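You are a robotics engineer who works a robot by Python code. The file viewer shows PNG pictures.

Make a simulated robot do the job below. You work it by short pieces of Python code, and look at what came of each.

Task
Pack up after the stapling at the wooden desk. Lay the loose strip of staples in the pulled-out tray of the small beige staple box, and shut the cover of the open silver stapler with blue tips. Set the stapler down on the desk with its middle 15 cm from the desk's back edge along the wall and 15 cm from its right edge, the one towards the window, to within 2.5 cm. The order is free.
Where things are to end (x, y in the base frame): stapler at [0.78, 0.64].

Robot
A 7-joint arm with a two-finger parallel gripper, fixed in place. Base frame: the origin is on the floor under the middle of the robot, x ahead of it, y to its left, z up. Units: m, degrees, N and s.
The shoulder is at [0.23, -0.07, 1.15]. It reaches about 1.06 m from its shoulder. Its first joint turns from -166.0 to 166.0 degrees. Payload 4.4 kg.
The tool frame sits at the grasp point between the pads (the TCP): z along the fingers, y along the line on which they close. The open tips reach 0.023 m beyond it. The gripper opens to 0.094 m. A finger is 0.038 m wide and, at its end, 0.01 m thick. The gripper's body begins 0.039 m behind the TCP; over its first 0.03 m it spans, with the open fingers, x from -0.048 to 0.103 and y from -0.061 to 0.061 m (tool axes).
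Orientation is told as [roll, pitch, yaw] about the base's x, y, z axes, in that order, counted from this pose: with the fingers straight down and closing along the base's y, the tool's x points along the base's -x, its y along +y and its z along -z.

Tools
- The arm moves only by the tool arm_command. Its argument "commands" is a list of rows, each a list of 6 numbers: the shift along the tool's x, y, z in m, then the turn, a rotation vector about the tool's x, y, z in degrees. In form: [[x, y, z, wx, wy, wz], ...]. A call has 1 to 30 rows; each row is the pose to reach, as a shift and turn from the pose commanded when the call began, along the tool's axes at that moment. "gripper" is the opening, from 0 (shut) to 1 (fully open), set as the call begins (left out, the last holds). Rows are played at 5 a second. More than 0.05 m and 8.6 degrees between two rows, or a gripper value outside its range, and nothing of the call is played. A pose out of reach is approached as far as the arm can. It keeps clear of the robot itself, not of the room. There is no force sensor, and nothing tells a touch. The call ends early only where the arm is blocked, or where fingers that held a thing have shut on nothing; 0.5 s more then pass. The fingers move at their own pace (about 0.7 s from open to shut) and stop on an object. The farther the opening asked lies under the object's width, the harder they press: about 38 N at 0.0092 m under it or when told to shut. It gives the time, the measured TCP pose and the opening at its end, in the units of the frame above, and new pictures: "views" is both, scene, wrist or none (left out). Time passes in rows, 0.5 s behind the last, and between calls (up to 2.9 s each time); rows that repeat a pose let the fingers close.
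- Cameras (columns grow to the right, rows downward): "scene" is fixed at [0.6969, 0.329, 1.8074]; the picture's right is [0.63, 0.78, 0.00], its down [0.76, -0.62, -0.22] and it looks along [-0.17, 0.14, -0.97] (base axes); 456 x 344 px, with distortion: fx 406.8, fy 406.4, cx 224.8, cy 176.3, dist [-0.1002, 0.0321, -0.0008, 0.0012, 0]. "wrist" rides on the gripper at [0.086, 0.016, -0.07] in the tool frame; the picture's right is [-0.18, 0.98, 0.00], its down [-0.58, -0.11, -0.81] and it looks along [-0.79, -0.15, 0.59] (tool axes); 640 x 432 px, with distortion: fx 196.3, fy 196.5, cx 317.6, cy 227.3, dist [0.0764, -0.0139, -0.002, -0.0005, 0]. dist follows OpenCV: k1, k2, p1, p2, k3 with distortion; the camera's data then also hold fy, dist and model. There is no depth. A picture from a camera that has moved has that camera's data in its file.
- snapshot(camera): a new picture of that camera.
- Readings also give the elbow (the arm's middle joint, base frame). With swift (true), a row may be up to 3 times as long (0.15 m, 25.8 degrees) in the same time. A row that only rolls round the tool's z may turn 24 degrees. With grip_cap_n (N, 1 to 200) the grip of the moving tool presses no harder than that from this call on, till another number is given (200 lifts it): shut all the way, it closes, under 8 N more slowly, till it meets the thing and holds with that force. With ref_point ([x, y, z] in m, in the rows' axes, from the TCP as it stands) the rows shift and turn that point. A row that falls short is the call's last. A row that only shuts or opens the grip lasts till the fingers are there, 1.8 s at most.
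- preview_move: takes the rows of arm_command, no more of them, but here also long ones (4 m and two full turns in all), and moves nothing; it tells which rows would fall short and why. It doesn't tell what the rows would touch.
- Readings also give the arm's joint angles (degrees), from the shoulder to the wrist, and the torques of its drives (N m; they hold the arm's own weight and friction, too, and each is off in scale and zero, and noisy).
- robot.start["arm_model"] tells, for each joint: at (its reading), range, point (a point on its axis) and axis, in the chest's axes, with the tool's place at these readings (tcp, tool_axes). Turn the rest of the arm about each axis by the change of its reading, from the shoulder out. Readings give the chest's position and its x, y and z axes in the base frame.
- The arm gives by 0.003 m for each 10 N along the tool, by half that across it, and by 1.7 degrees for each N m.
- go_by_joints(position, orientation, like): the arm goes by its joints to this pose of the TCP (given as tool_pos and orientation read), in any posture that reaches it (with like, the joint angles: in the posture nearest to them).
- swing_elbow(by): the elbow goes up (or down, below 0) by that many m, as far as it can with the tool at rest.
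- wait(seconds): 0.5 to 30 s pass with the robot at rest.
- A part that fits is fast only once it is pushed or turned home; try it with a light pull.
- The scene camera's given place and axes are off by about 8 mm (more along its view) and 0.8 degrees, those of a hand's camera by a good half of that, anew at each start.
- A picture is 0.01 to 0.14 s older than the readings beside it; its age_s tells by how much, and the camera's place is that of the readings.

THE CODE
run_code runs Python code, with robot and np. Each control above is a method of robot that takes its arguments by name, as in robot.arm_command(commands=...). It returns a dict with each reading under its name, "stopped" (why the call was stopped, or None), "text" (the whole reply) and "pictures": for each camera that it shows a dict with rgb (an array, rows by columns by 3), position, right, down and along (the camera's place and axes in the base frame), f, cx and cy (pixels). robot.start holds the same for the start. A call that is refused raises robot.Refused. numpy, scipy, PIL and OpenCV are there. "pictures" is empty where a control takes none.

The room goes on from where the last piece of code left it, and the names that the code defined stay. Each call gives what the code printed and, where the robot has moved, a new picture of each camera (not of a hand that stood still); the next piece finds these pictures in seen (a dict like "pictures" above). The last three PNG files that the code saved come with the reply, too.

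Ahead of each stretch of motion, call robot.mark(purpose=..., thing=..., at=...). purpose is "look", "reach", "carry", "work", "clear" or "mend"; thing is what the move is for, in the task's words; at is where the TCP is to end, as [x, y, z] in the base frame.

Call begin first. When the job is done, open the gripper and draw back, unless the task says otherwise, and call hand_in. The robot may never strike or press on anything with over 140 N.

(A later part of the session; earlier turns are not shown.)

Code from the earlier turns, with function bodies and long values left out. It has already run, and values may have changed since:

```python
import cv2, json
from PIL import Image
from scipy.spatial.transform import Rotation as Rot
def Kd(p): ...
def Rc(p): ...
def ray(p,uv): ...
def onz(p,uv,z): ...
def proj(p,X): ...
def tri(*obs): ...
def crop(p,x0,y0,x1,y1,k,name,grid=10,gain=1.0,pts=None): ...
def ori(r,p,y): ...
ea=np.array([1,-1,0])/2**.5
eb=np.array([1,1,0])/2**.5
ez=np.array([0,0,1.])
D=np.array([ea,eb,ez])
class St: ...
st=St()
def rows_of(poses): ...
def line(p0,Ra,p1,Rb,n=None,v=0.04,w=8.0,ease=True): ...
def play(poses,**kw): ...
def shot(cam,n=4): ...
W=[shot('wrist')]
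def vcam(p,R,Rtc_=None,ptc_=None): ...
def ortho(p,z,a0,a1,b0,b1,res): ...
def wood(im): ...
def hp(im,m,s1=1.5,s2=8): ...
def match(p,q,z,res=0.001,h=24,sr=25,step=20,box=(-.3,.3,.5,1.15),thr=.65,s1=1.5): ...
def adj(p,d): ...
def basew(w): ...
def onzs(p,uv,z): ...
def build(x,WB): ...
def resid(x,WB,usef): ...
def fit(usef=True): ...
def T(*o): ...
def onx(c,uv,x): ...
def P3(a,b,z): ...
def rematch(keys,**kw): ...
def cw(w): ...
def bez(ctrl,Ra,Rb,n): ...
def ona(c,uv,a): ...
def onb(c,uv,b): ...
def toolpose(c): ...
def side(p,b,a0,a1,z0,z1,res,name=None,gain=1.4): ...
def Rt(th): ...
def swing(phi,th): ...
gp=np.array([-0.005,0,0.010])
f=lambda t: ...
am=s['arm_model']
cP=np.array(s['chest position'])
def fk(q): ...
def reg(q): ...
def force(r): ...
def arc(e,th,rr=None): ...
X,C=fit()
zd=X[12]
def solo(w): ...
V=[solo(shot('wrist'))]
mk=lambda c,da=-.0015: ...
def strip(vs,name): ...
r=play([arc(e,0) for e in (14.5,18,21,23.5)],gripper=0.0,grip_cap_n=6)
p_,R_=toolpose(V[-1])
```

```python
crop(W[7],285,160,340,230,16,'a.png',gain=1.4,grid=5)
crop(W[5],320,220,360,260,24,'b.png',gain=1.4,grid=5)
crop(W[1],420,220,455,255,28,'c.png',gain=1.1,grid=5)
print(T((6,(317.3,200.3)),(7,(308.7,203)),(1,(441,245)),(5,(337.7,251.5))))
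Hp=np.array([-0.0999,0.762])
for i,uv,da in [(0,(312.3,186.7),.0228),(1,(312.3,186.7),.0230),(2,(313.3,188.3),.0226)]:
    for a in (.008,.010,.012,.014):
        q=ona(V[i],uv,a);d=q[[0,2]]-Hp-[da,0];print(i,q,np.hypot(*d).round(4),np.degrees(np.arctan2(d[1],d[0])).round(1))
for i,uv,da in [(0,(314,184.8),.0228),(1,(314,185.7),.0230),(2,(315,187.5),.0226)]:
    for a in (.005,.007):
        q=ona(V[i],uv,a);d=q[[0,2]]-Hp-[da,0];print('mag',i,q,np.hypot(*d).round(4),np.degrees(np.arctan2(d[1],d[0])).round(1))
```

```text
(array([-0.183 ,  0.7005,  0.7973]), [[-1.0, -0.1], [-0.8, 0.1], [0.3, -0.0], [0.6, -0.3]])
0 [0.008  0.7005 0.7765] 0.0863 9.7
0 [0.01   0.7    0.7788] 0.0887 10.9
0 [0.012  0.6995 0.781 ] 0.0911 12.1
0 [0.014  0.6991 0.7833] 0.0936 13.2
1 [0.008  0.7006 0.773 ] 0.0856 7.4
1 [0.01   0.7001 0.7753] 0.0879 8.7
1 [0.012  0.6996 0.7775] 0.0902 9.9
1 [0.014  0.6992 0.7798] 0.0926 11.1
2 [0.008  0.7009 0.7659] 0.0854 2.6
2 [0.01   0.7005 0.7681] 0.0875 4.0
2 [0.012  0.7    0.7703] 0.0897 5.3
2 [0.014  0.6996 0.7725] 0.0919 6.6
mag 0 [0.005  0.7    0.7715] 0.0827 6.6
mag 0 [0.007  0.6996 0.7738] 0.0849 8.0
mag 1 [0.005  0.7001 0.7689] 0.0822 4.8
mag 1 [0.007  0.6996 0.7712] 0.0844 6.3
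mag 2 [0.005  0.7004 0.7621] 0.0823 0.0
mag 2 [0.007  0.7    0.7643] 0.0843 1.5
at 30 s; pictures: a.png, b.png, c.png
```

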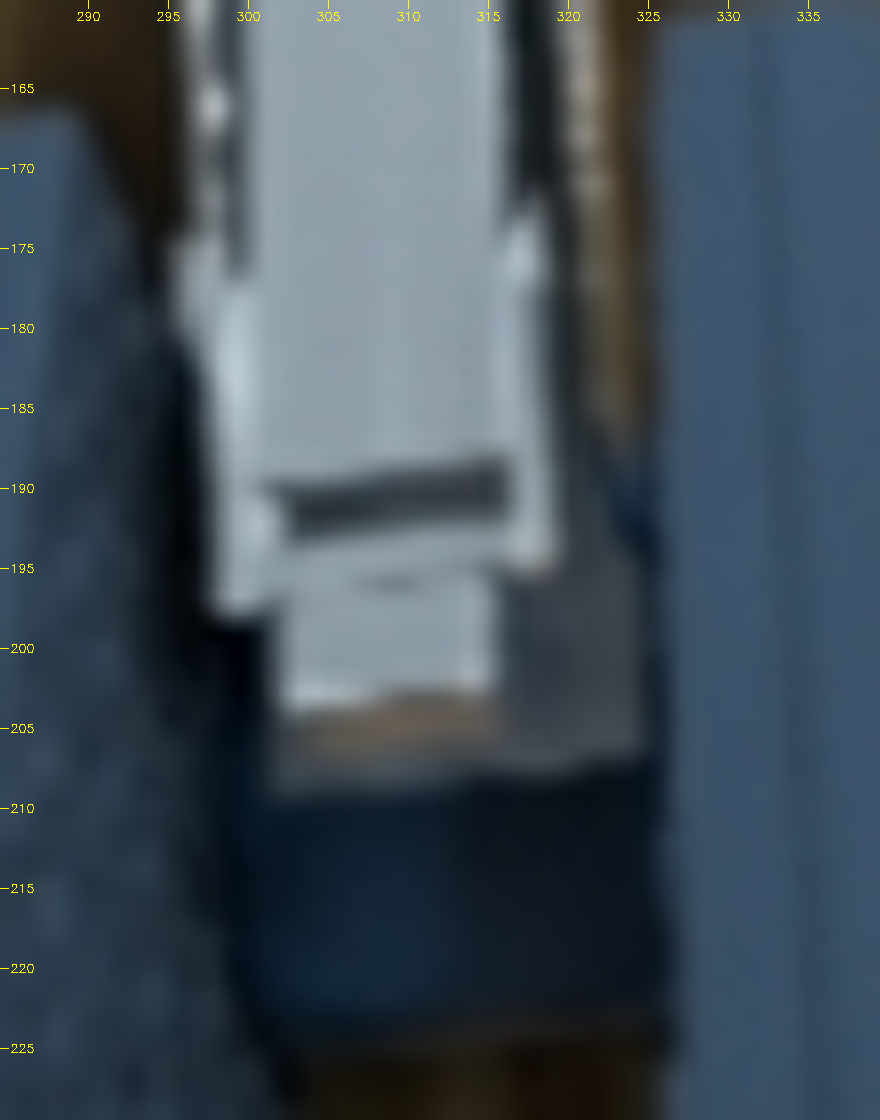

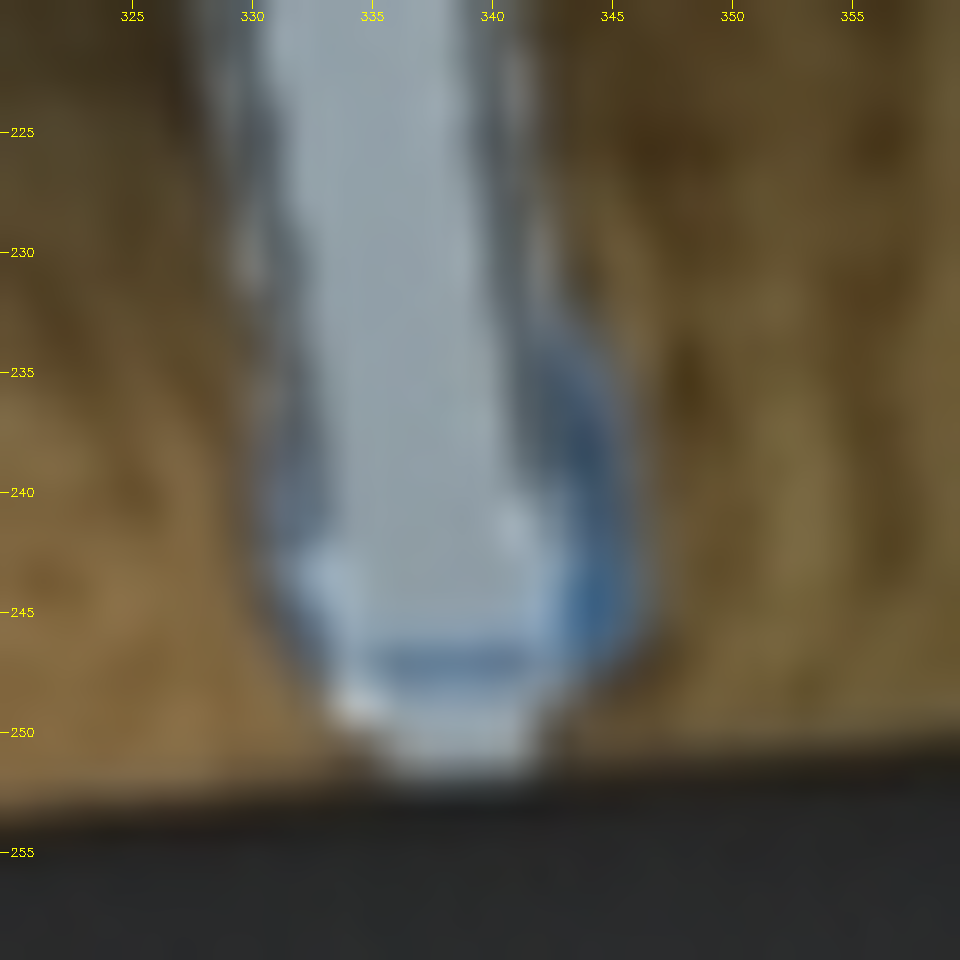

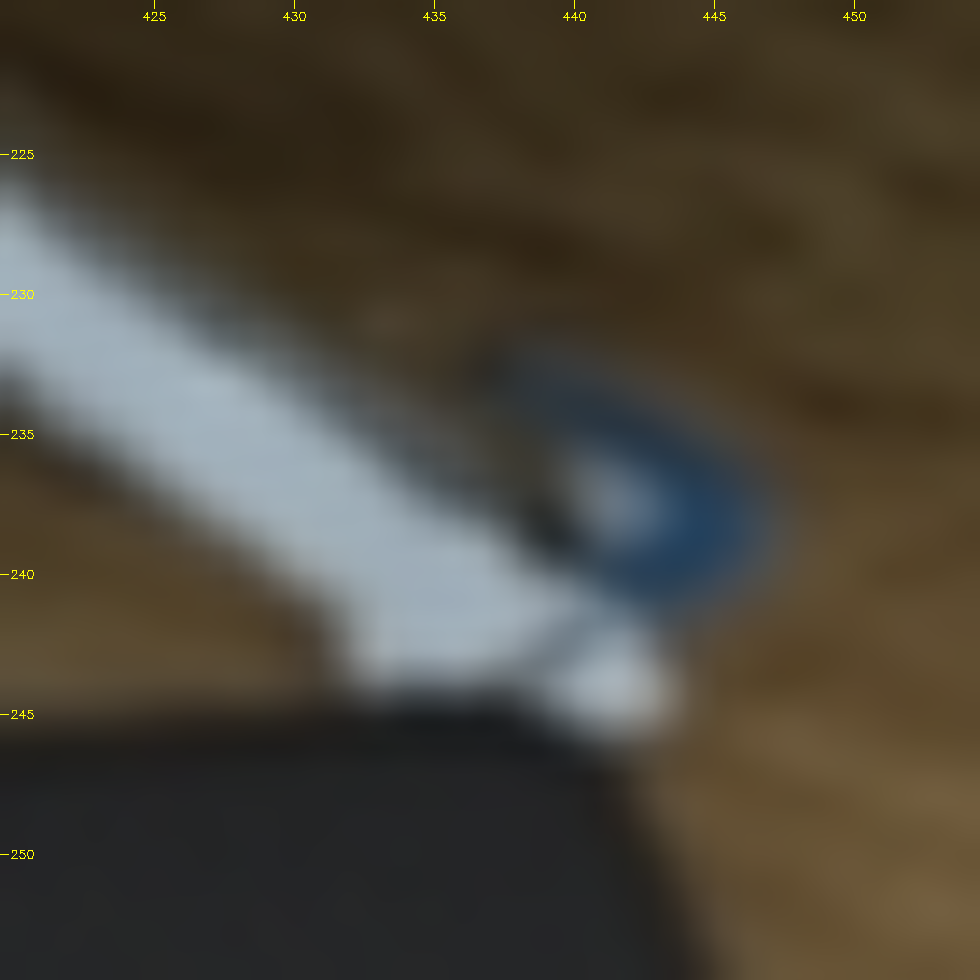

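```python
o=ortho(C['S'],zd,-.1,.3,.9,1.2,.0005)
g=(o[...,0]-o[...,2])/(o[...,0]+o[...,2]+1)
def edge(v): 
    d=np.abs(np.diff(cv2.GaussianBlur(v[:,None].astype(np.float32),(0,0),2)[:,0]));return d.argmax()+.5
print('back b',[round(.9+edge(g[i:i+40].mean(0))*.0005,4) for i in (50,300,600)])
print('right a',[round(-.1+edge(g[:,j:j+40].mean(1))*.0005,4) for j in (20,200,400)])
print(D@onz(C[0],(516,202.5),zd),D@[.78,.64,0])
q=list(am['at']);
for q4 in (2,10,20,30,40): q[3]=q4;pts=fk(q)[0];print(q4,np.linalg.norm(pts[5]-pts[1]))
sh=fk(am['at'])[0][1]+cP
Mid=P3(-0.0313,0.7,zd);Tg=np.array([.78,.638,zd])
def place(p,R,psi,Tg=Tg):
    Q=Rot.from_euler('z',psi,degrees=True).as_matrix();return Tg+Q@(p-Mid),Q@R
for nm,p,t in [('now',P3(.006,.7,.799),-6),('cap25',P3(.012,.7,.795),25),('cap30',P3(.012,.7,.795),30),('both',P3(.003,.7,.781),22),('mid',P3(-.033,.7,.783),22)]:
    for psi in (0,-27,-45,-90):
        pp,RR=place(p,Rt(t),psi);print(nm,psi,np.linalg.norm(pp-RR[:,2]*.177-sh).round(3),robot.preview_move(commands=rows_of([(st.p+ez*.04,Rt(t)),(pp+ez*.04,RR),(pp,RR)]))['text'][:110])
V.append(solo(shot('wrist')));crop(V[-1],265,110,355,260,9,'a.png',gain=1.8);crop(V[2],265,110,355,260,9,'b.png',gain=1.8)
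```

```text
back b [np.float64(1.1458), np.float64(1.1453), np.float64(1.1473)]
right a [np.float64(0.2528), np.float64(0.2532), np.float64(0.2542)]
[0.2507 1.1464 0.7505] [0.099  1.0041 0.    ]
2 0.8812719271966803
10 0.8839088956655027
20 0.8811712728654156
30 0.8717514529073057
40 0.8557219184682084
now 0 0.911 would fall short: row 2, 3 (row 2: the arm is stretched; short by 0.021 m and 0.0 degrees; no clear posture re
now -27 0.903 would fall short: row 2, 3 (row 2: the arm is stretched; short by 0.011 m and 1.0 degrees; no clear posture re
now -45 0.899 would fall short: row 2, 3 (row 2: the arm is stretched; short by 0.006 m and 1.0 degrees; no clear posture re
now -90 0.895 would fall short: row 3 (row 3: the arm is stretched; short by 0.04 m and 0.0 degrees; no clear posture reache
cap25 0 0.91 would fall short: row 2, 3 (row 2: the arm is stretched; short by 0.018 m and 0.0 degrees; no clear posture re
cap25 -27 0.858 every row is in reach
cap25 -45 0.83 every row is in reach
cap25 -90 0.803 every row is in reach
cap30 0 0.912 would fall short: row 2, 3 (row 2: the arm is stretched; short by 0.02 m and 0.0 degrees; no clear posture rea
cap30 -27 0.854 every row is in reach
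cap30 -45 0.822 every row is in reach
cap30 -90 0.792 every row is in reach
both 0 0.913 would fall short: row 2, 3 (row 2: the arm is stretched; short by 0.021 m and 0.0 degrees; no clear posture re
both -27 0.869 every row is in reach
both -45 0.845 every row is in reach
both -90 0.823 every row is in reach
mid 0 0.914 would fall short: row 2, 3 (row 2: the arm is stretched; short by 0.02 m and 0.0 degrees; no clear posture rea
mid -27 0.885 every row is in reach
mid -45 0.87 every row is in reach
mid -90 0.857 every row is in reach
at 30 s; pictures: scene, wrist, a.png, b.png
```

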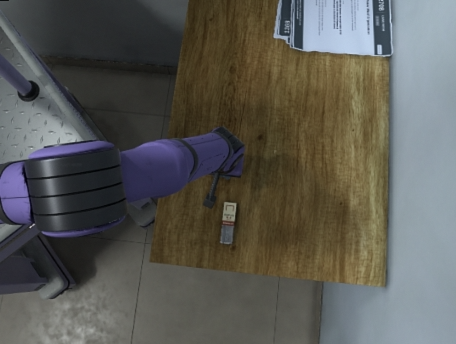

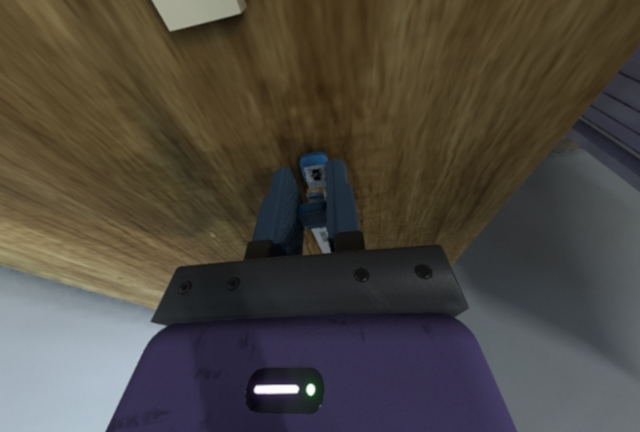

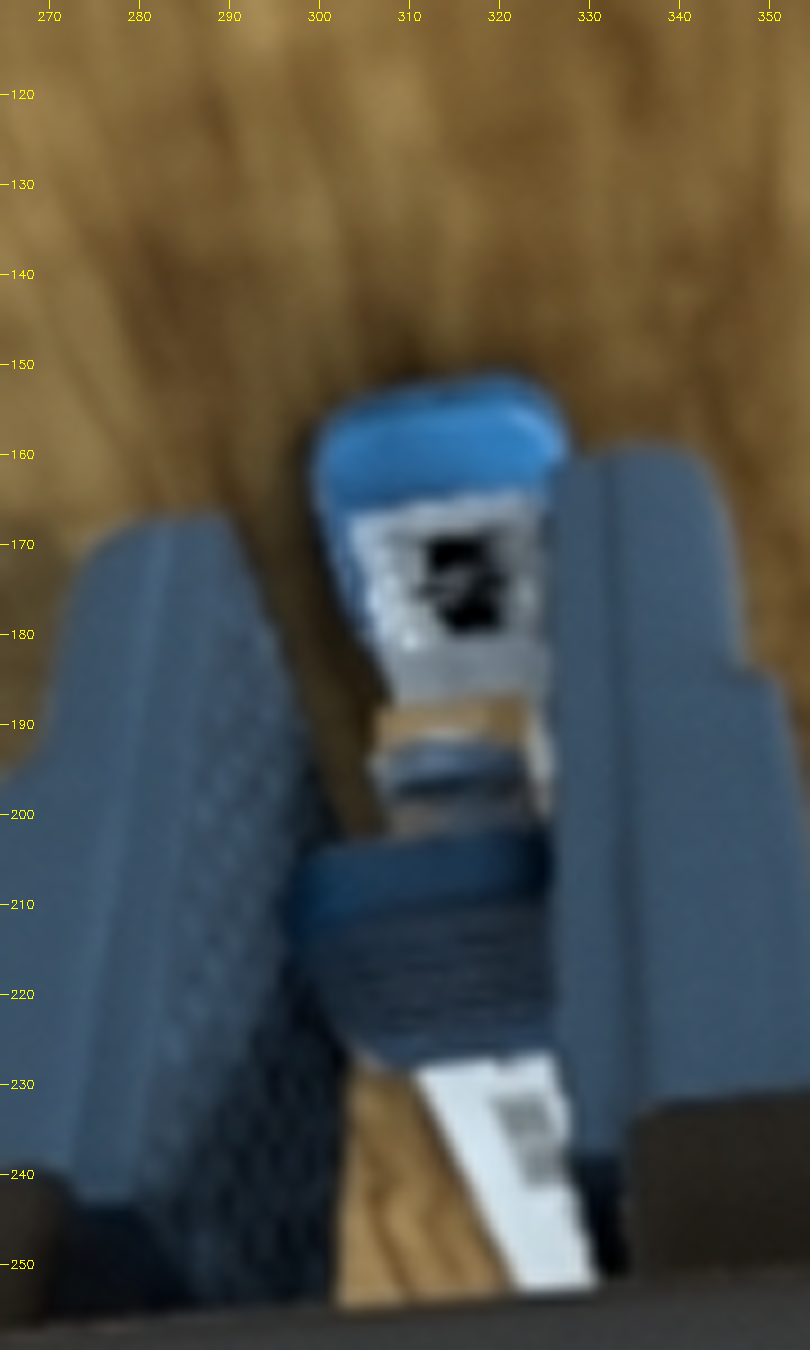

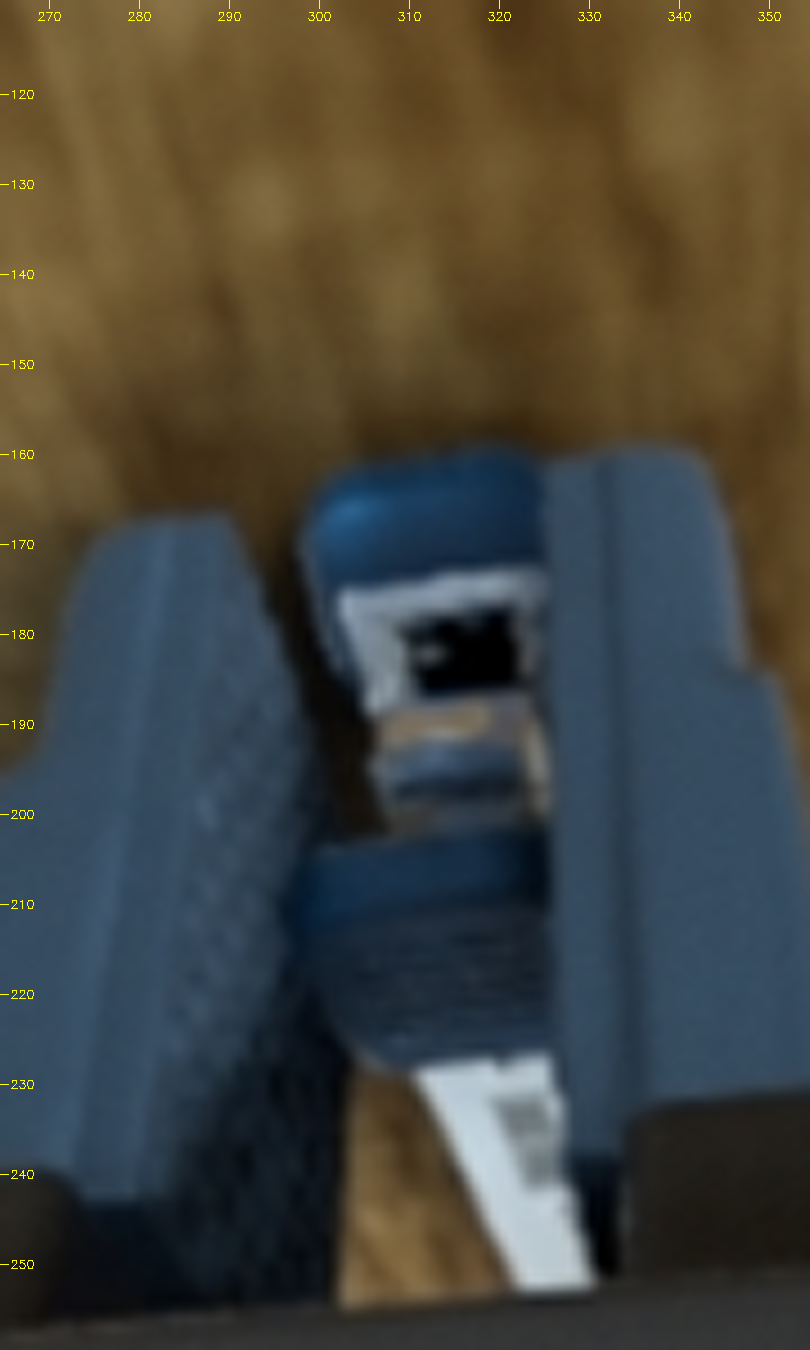

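```python
robot.mark(purpose='work',thing='cover of the stapler',at=P3(.0047,.70,.799).tolist())
r=play([(P3(.0047,.7013,.8025),Rt(-4.5)),(P3(.0047,.7013,.7980),Rt(-6))]);print(force(r))
robot.mark(purpose='clear',thing='cover of the stapler',at=P3(.0047,.70,.799).tolist())
r=play([(st.p,st.R)],gripper=0.33,grip_cap_n=20)
V.append(solo(shot('wrist')));c=V[-1]
crop(c,265,110,355,260,9,'a.png',gain=1.8,pts=mk(c,-.003))
```

```text
t 30.8 stopped None pos [0.499, 0.4912, 0.7994] ori [-0.1, 5.9, 135.0] w 0.0194 err [-0.0002 -0.0014  0.0014]
  q [-52.1, 63.0, 19.3, 96.1, -46.2, 32.6, -32.0] tau [0.87, -34.25, 4.59, -6.93, -0.2, -0.07, -0.19]
(array([0.6289, 0.0519, 1.4763]), array([ 0.1093,  1.3749,  0.4008, -0.3642,  0.1022, -0.0888, -0.1178]))
t 31.3 stopped None pos [0.4991, 0.4912, 0.7991] ori [0.0, 5.9, 135.0] w 0.031 err [-0.0001 -0.0014  0.0011]
  q [-52.0, 63.1, 19.4, 96.0, -46.1, 32.7, -32.1] tau [0.28, -35.74, 3.92, -6.32, -0.31, 0.01, -0.05]
at 31 s; pictures: scene, wrist, a.png
```

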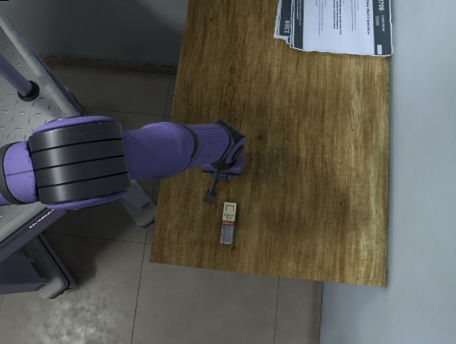

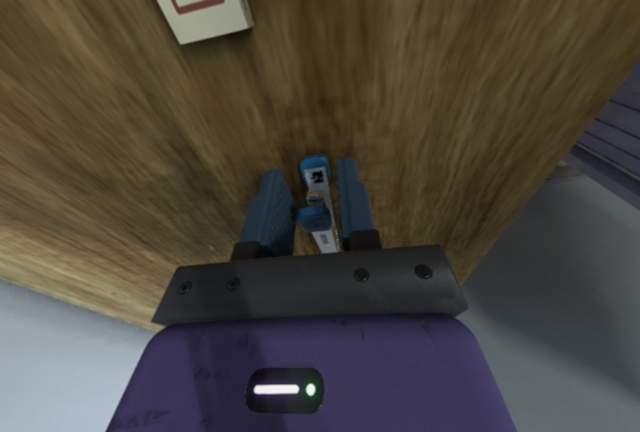

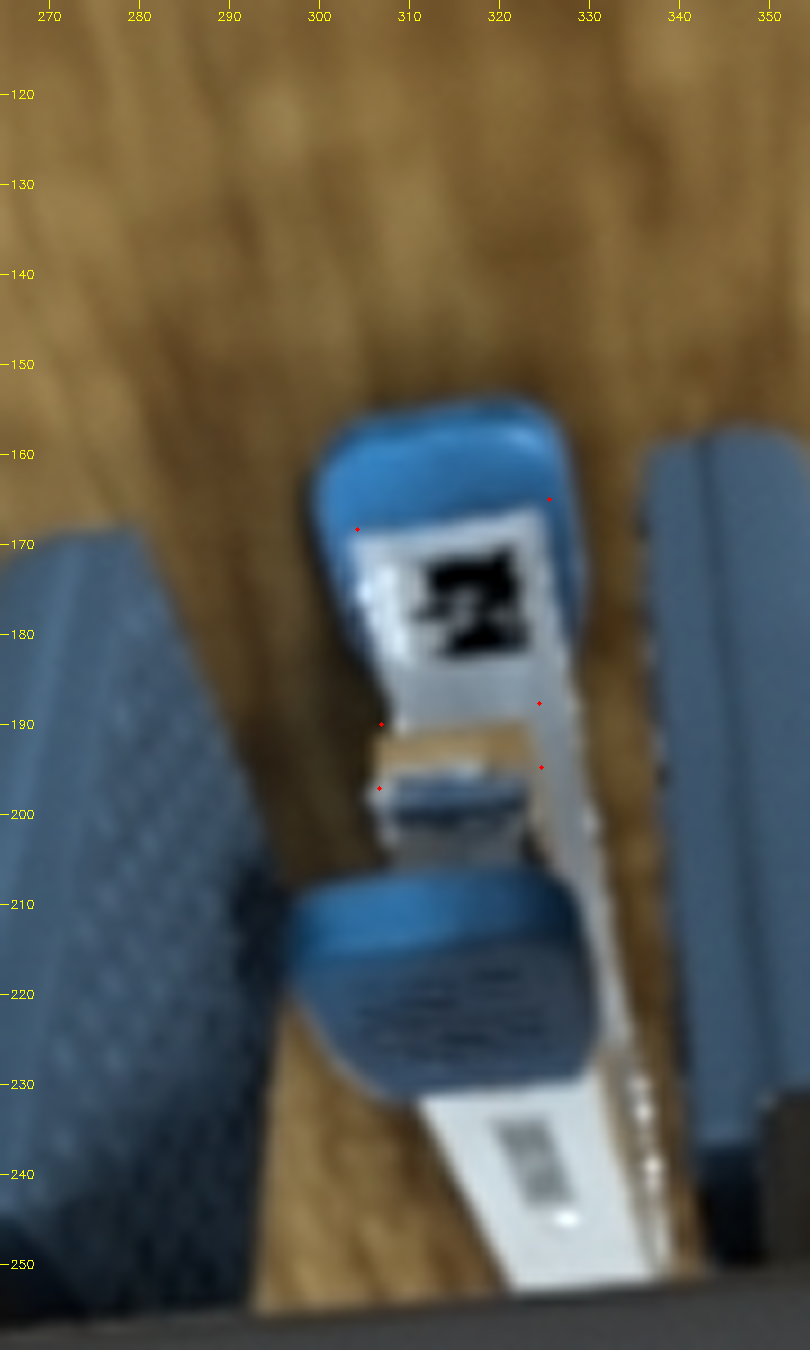

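```python
err=P3(0,-0.0011,0.0006)
g=P3(0.0005,0.7002,0.782)
robot.mark(purpose='reach',thing='stapler',at=g.tolist())
r=play(line(st.p,st.R,g-err,Rt(25),n=5));print(force(r))
V.append(solo(shot('wrist')));c=V[-1]
crop(c,255,110,365,260,8,'a.png',gain=1.8)
if not r['stopped']:
    r=play([(st.p,st.R)],gripper=0.0,grip_cap_n=20);print(force(r))
    V.append(solo(shot('wrist')));c=V[-1]
    crop(c,255,110,365,260,8,'b.png',gain=1.8);print(D@toolpose(c)[0])
```

```text
t 32.7 stopped None pos [0.495, 0.4953, 0.7827] ori [0.0, -24.8, 135.3] w 0.031 err [-0.0012 -0.0002  0.0013]
  q [-29.5, 72.6, 39.4, 99.1, -43.1, 18.4, -50.0] tau [0.93, -33.57, 9.13, -4.45, -0.07, -0.56, -0.08]
(array([ 0.4568, -0.4886,  0.9812]), array([ 0.1773,  0.527 , -0.2676, -0.1161,  0.0567, -0.0908, -0.0078]))
t 34.1 stopped None pos [0.4955, 0.4952, 0.7825] ori [0.2, -24.9, 135.2] w 0.0191 err [-0.0007 -0.0003  0.0011]
  q [-29.3, 72.8, 39.6, 99.0, -43.0, 18.8, -50.3] tau [0.43, -33.38, 9.3, -3.9, -0.01, -0.52, -0.17]
(array([0.9858, 0.2376, 0.981 ]), array([-0.3226,  0.7148, -0.1446,  0.4043,  0.1124, -0.0569, -0.0985]))
[-0.      0.7     0.7831]
at 34 s; pictures: scene, wrist, a.png, b.png
```

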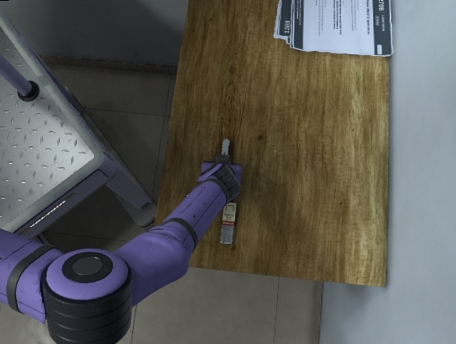

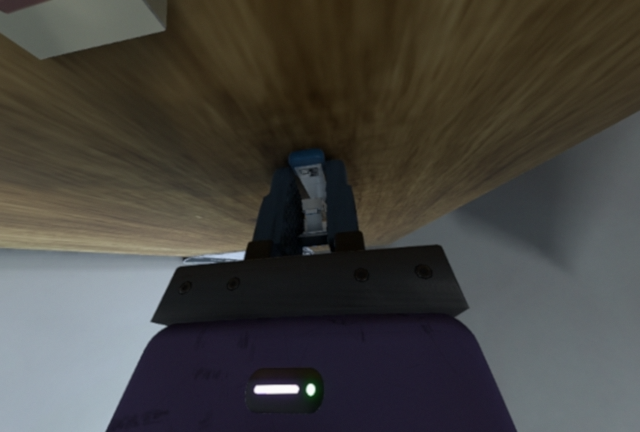

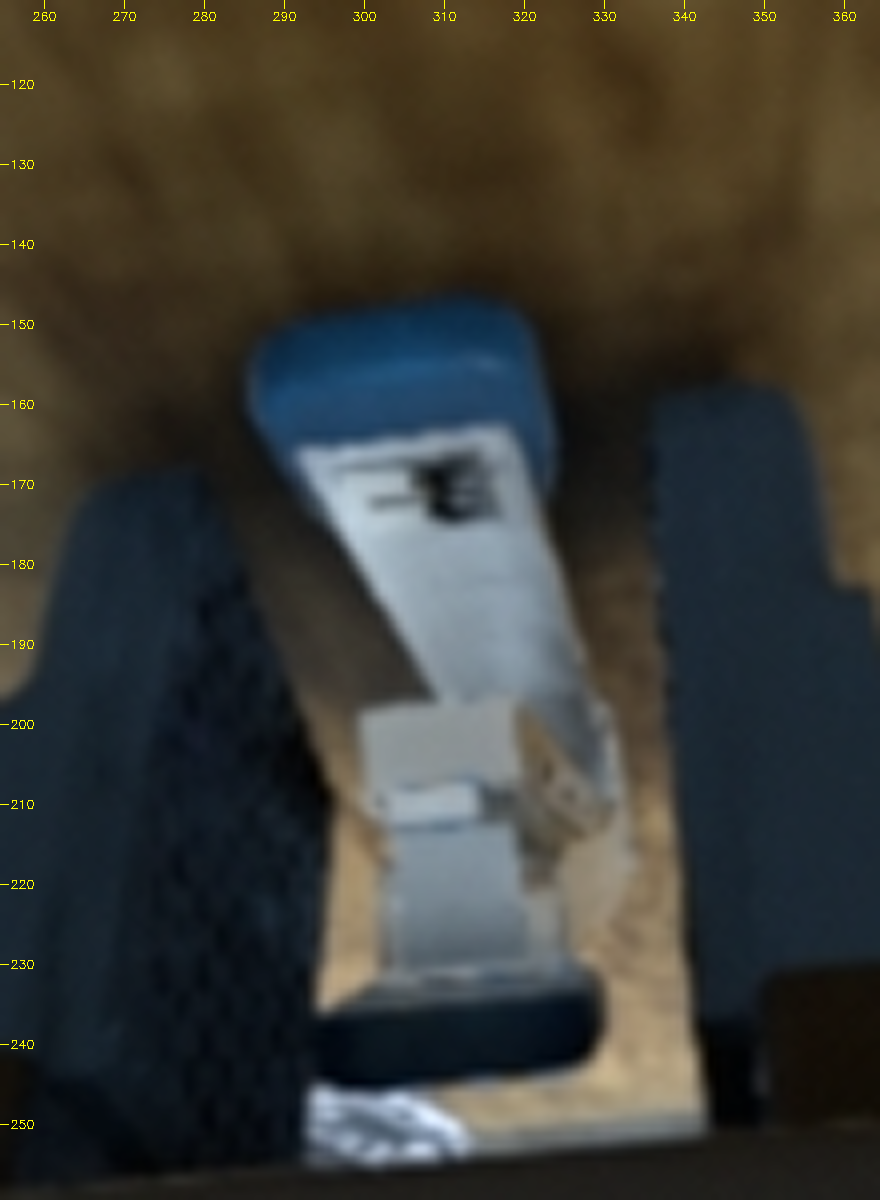

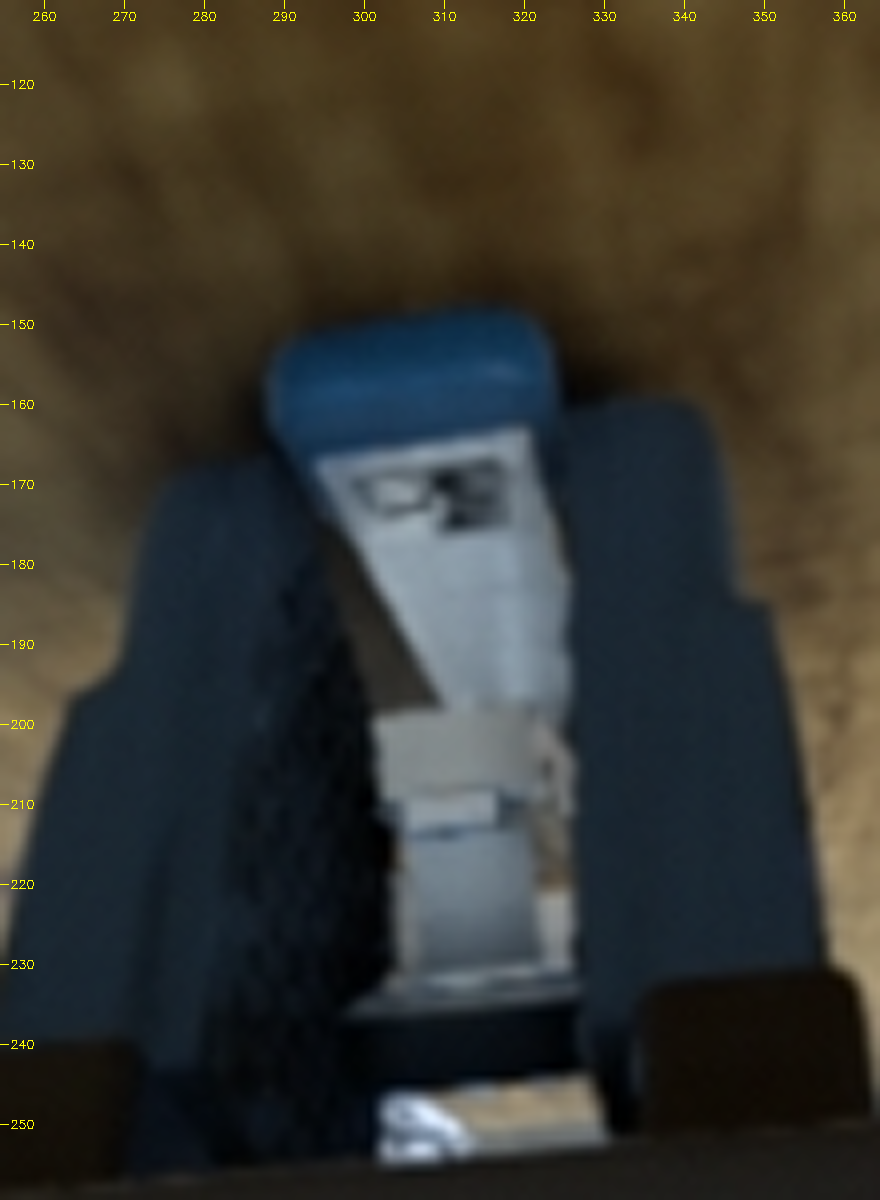

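```python
c=V[-2]
pts=proj(c,np.array([P3(.0063,.7065,.779),P3(.0063,.695,.779),P3(.0075,.7065,.773),P3(.0075,.695,.773)])-.0038*ea)
crop(c,290,190,338,240,22,'a.png',gain=1.8,grid=5,pts=pts)
q=ona(c,(308.7,207.8),.009);d=q[[0,2]]-[-.0794,.762];print(q,np.hypot(*d),np.degrees(np.arctan2(d[1],d[0])))
q=ona(c,(309,197.5),.004);d=q[[0,2]]-[-.0794,.762];print(q,np.hypot(*d),np.degrees(np.arctan2(d[1],d[0])))
sc=adj(shot('scene'),X[6:12]);crop(sc,200,125,255,255,8,'b.png',gain=1.5)
print('rear',D@onz(sc,(226,138.3),.765))
Mid=P3(-0.0338,0.7,zd);Tg=np.array([.778,.636,zd])
pg,Rg=toolpose(V[-1])[0],st.R
pp,RR=place(pg,Rg,-26,Tg);err=pg-st.p;print(pp,D@err)
up=pp-err+ez*.012
path=bez([st.p,st.p+ez*.085,up+ez*.06,up],st.R,RR,15)
print(robot.preview_move(commands=rows_of(path+[(pp-err-ez*.003,RR)]))['text'])
for p,R in path: print(D@p,D@(p+R@[.103,0,-.039]))
```

```text
[0.009  0.7002 0.7815] 0.09053171196552963 12.458260483332225
[0.004  0.7006 0.7739] 0.08424156902412341 8.10553135199677
rear [-0.0902  0.7011  0.765 ]
[0.789  0.604  0.7831] [-0.0005 -0.0013  0.0017]
every row is in reach
[0.0022 0.7049 0.7971] [0.112  0.7027 0.7889]
[0.0069 0.7152 0.8103] [0.1166 0.7102 0.8021]
[0.0141 0.7309 0.821 ] [0.1236 0.7229 0.8129]
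[0.0234 0.7513 0.8295] [0.1327 0.7398 0.8213]
[0.0344 0.7752 0.8356] [0.1432 0.7601 0.8274]
[0.0465 0.8016 0.8396] [0.1547 0.7828 0.8314]
[0.0594 0.8296 0.8416] [0.1668 0.8068 0.8334]
[0.0724 0.8581 0.8415] [0.179  0.8314 0.8333]
[0.0852 0.886  0.8396] [0.1908 0.8556 0.8314]
[0.0974 0.9124 0.8358] [0.2018 0.8783 0.8277]
[0.1083 0.9363 0.8304] [0.2115 0.8988 0.8222]
[0.1177 0.9567 0.8234] [0.2197 0.9159 0.8152]
[0.1249 0.9725 0.8148] [0.2257 0.9288 0.8066]
[0.1296 0.9827 0.8048] [0.2293 0.9366 0.7966]
[0.1313 0.9863 0.7934] [0.23   0.9382 0.7852]
at 34 s; pictures: scene, wrist, a.png, b.png
```

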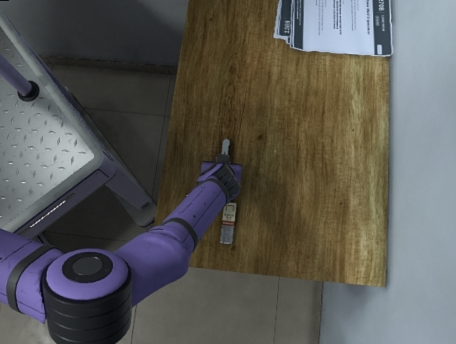

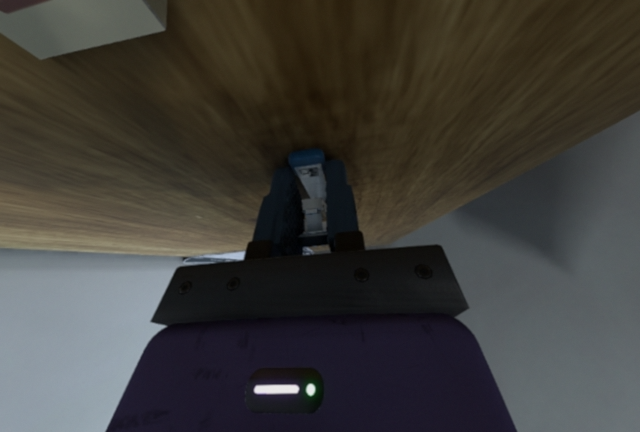

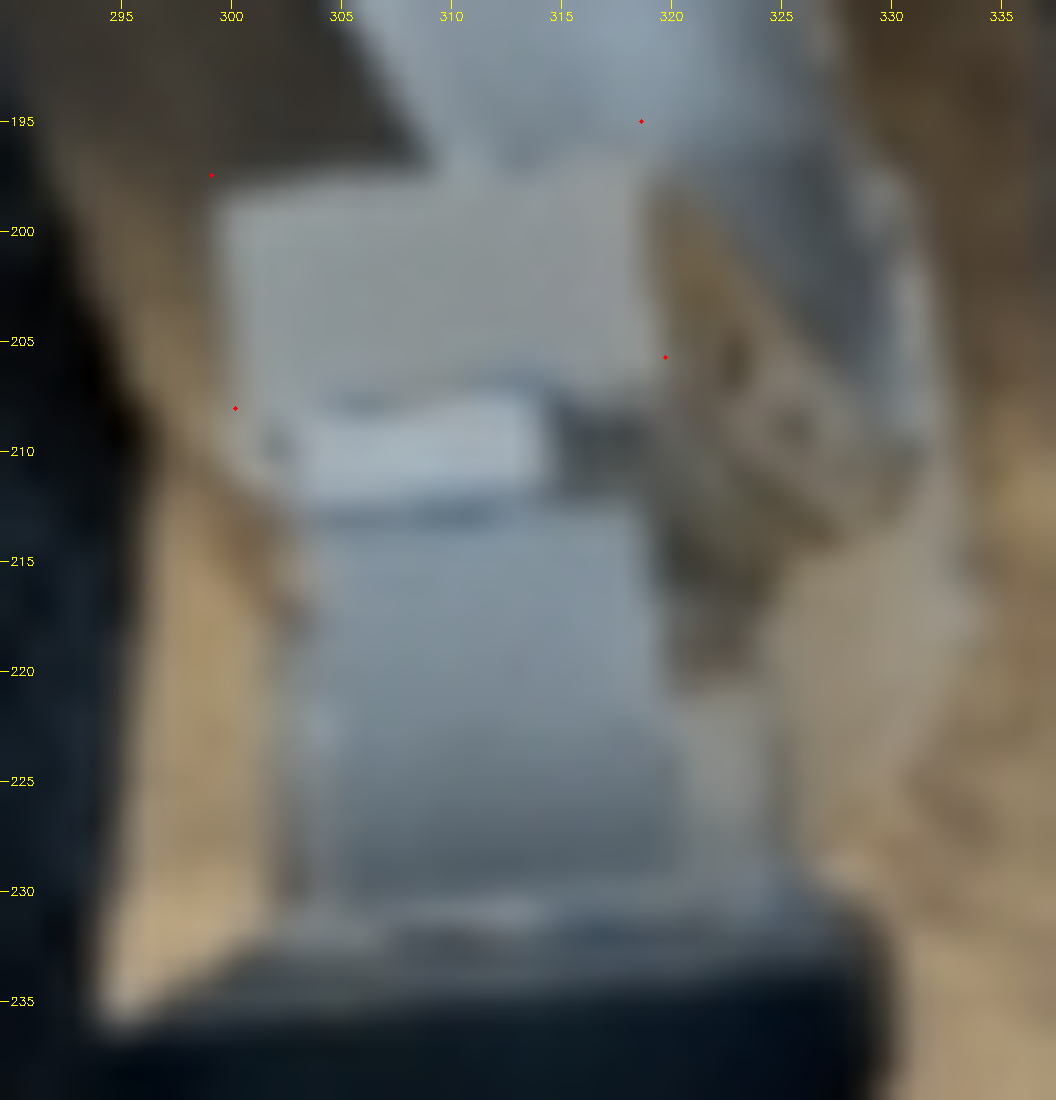

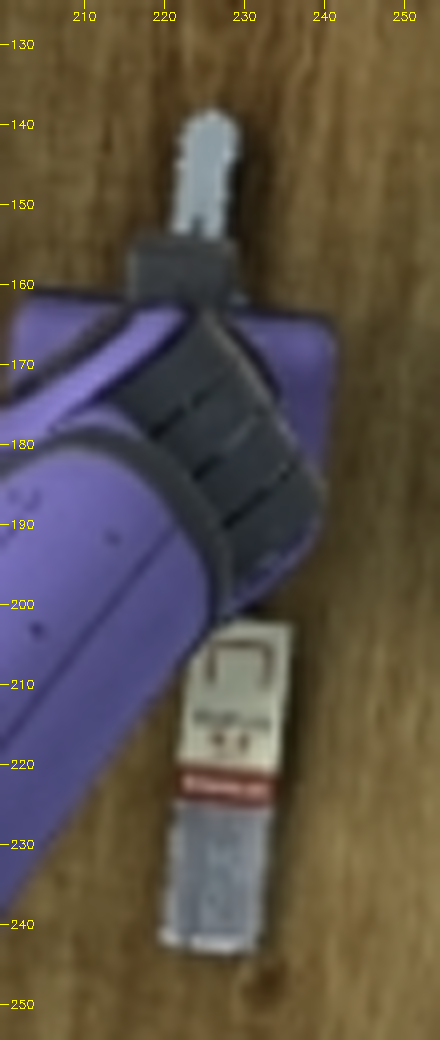

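```python
Mid=P3(-0.0345,0.7,zd)
pp,RR=place(pg,Rg,-26,Tg);end=pp-err;up=end+ez*.007
robot.mark(purpose='carry',thing='stapler',at=pp.tolist())
r=play(bez([st.p,st.p+ez*.085,up+ez*.055,up],st.R,RR,15)+[(end+ez*.0025,RR),(end,RR)]);print(force(r))
V.append(solo(shot('wrist')));c=V[-1];print(toolpose(c)[0],pp)
crop(c,255,110,365,260,8,'a.png',gain=1.8)
sc=adj(shot('scene'),X[6:12]);crop(sc,280,170,400,300,8,'b.png',gain=1.3,pts=proj(sc,[[.78,.64,.77]]))
```

```text
t 37.8 stopped None pos [0.7899, 0.6033, 0.7828] ori [0.0, -25.2, 108.9] w 0.0191 err [-0.0006 -0.0007  0.0014]
  q [-32.8, 92.6, 48.5, 36.3, -31.9, 49.2, -60.0] tau [1.28, -41.94, 5.92, -7.52, -0.04, -0.26, -0.01]
(array([-0.6005,  0.6802,  1.2463]), array([ 0.5241,  1.0164, -1.2593,  0.333 , -0.0823,  0.1575,  0.0622]))
[0.7896 0.604  0.7829] [0.7892 0.6034 0.7831]
at 38 s; pictures: scene, wrist, a.png, b.png
```

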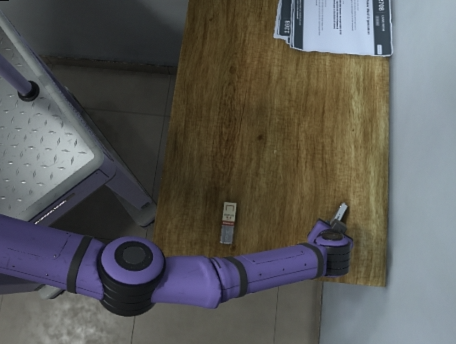

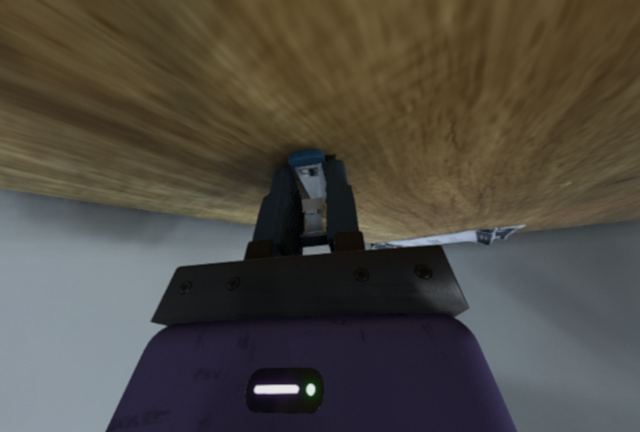

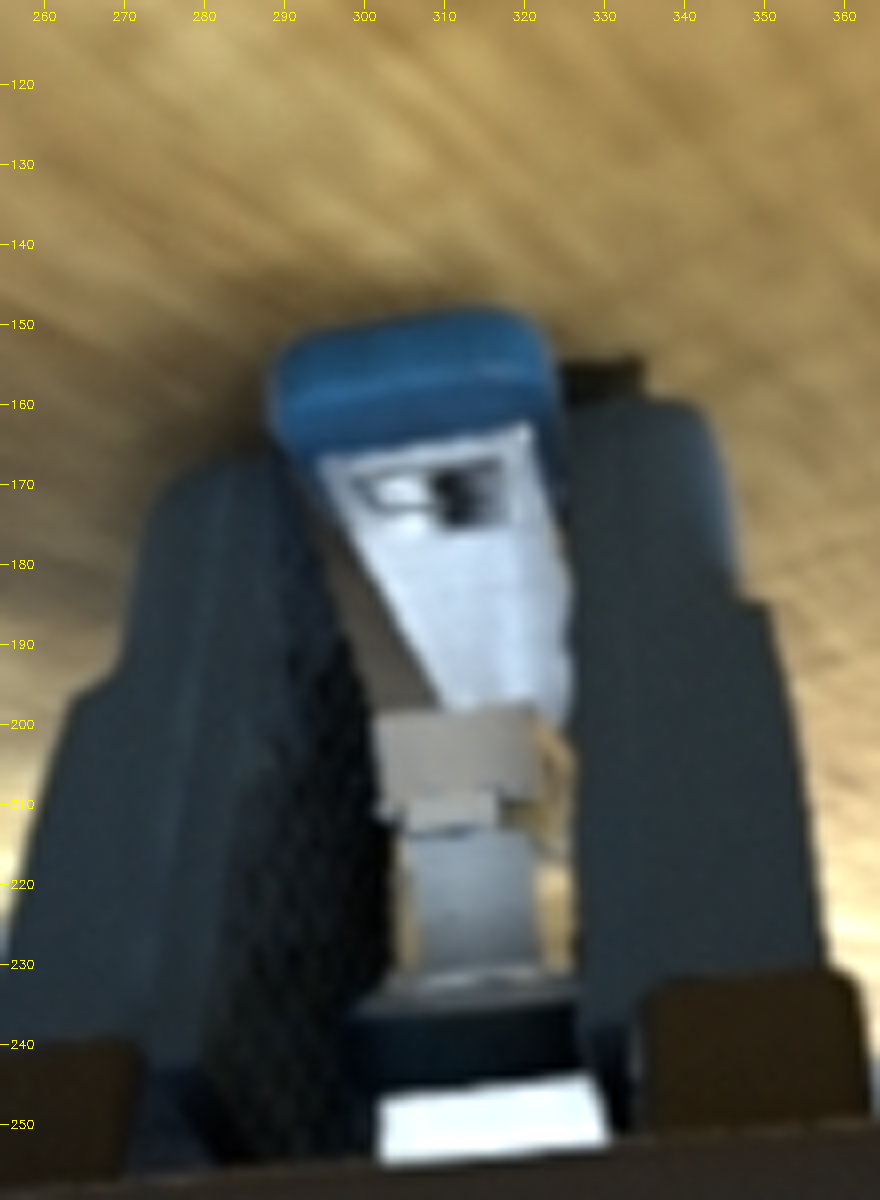

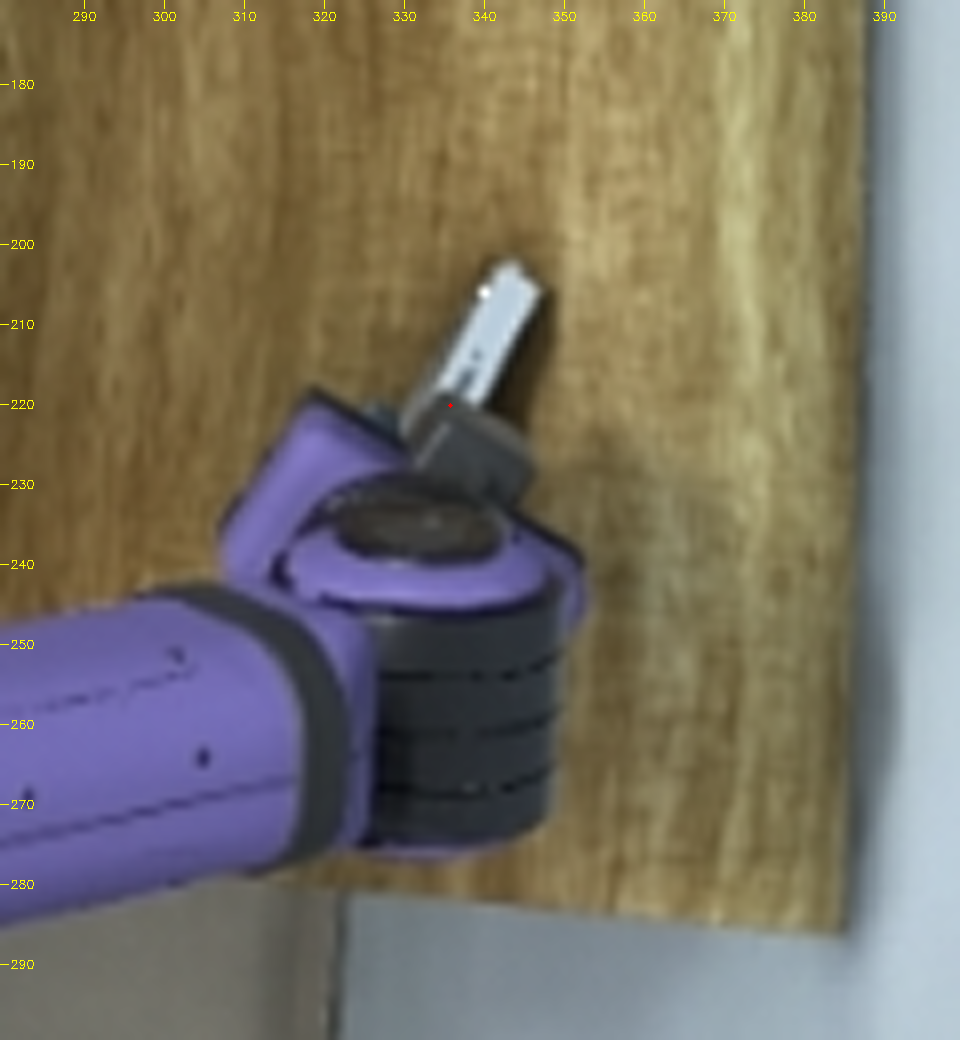

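```python
back=st.p-st.R[:,2]*.12+st.R[:,0]*.0-eb*.05
robot.mark(purpose='clear',thing='stapler',at=back.tolist())
r=play([(st.p,st.R)]*2+bez([st.p,st.p-st.R[:,2]*.05,st.p-st.R[:,2]*.10,back],st.R,st.R,6),gripper=1.0)
c=solo(shot('wrist'));V.append(c)
u=proj(c,[[.778,.636,.77]])[0].astype(int);print(u)
crop(c,max(0,u[0]-70),max(0,u[1]-80),u[0]+50,u[1]+50,9,'a.png',gain=1.4)
sc=adj(shot('scene',8),X[6:12]);crop(sc,205,180,400,300,7,'b.png',gain=1.3,pts=proj(sc,[[.78,.64,.77]]))
crop(sc,210,195,245,250,20,'c.png',gain=1.5,pts=[(223.5,201.5),(236.2,202.5),(219.5,242.4),(231.2,243.4)])
```

```text
t 40.5 stopped None pos [0.7697, 0.5191, 0.891] ori [0.0, -25.1, 108.9] w 0.0939 err [-0.002  -0.0016  0.0008]
  q [-19.1, 74.6, 47.4, 69.5, -33.5, 40.3, -51.0] tau [0.66, -38.25, 9.75, -8.21, 0.12, -0.33, -0.15]
[287 146]
at 40 s; pictures: scene, wrist, a.png, b.png, c.png
```

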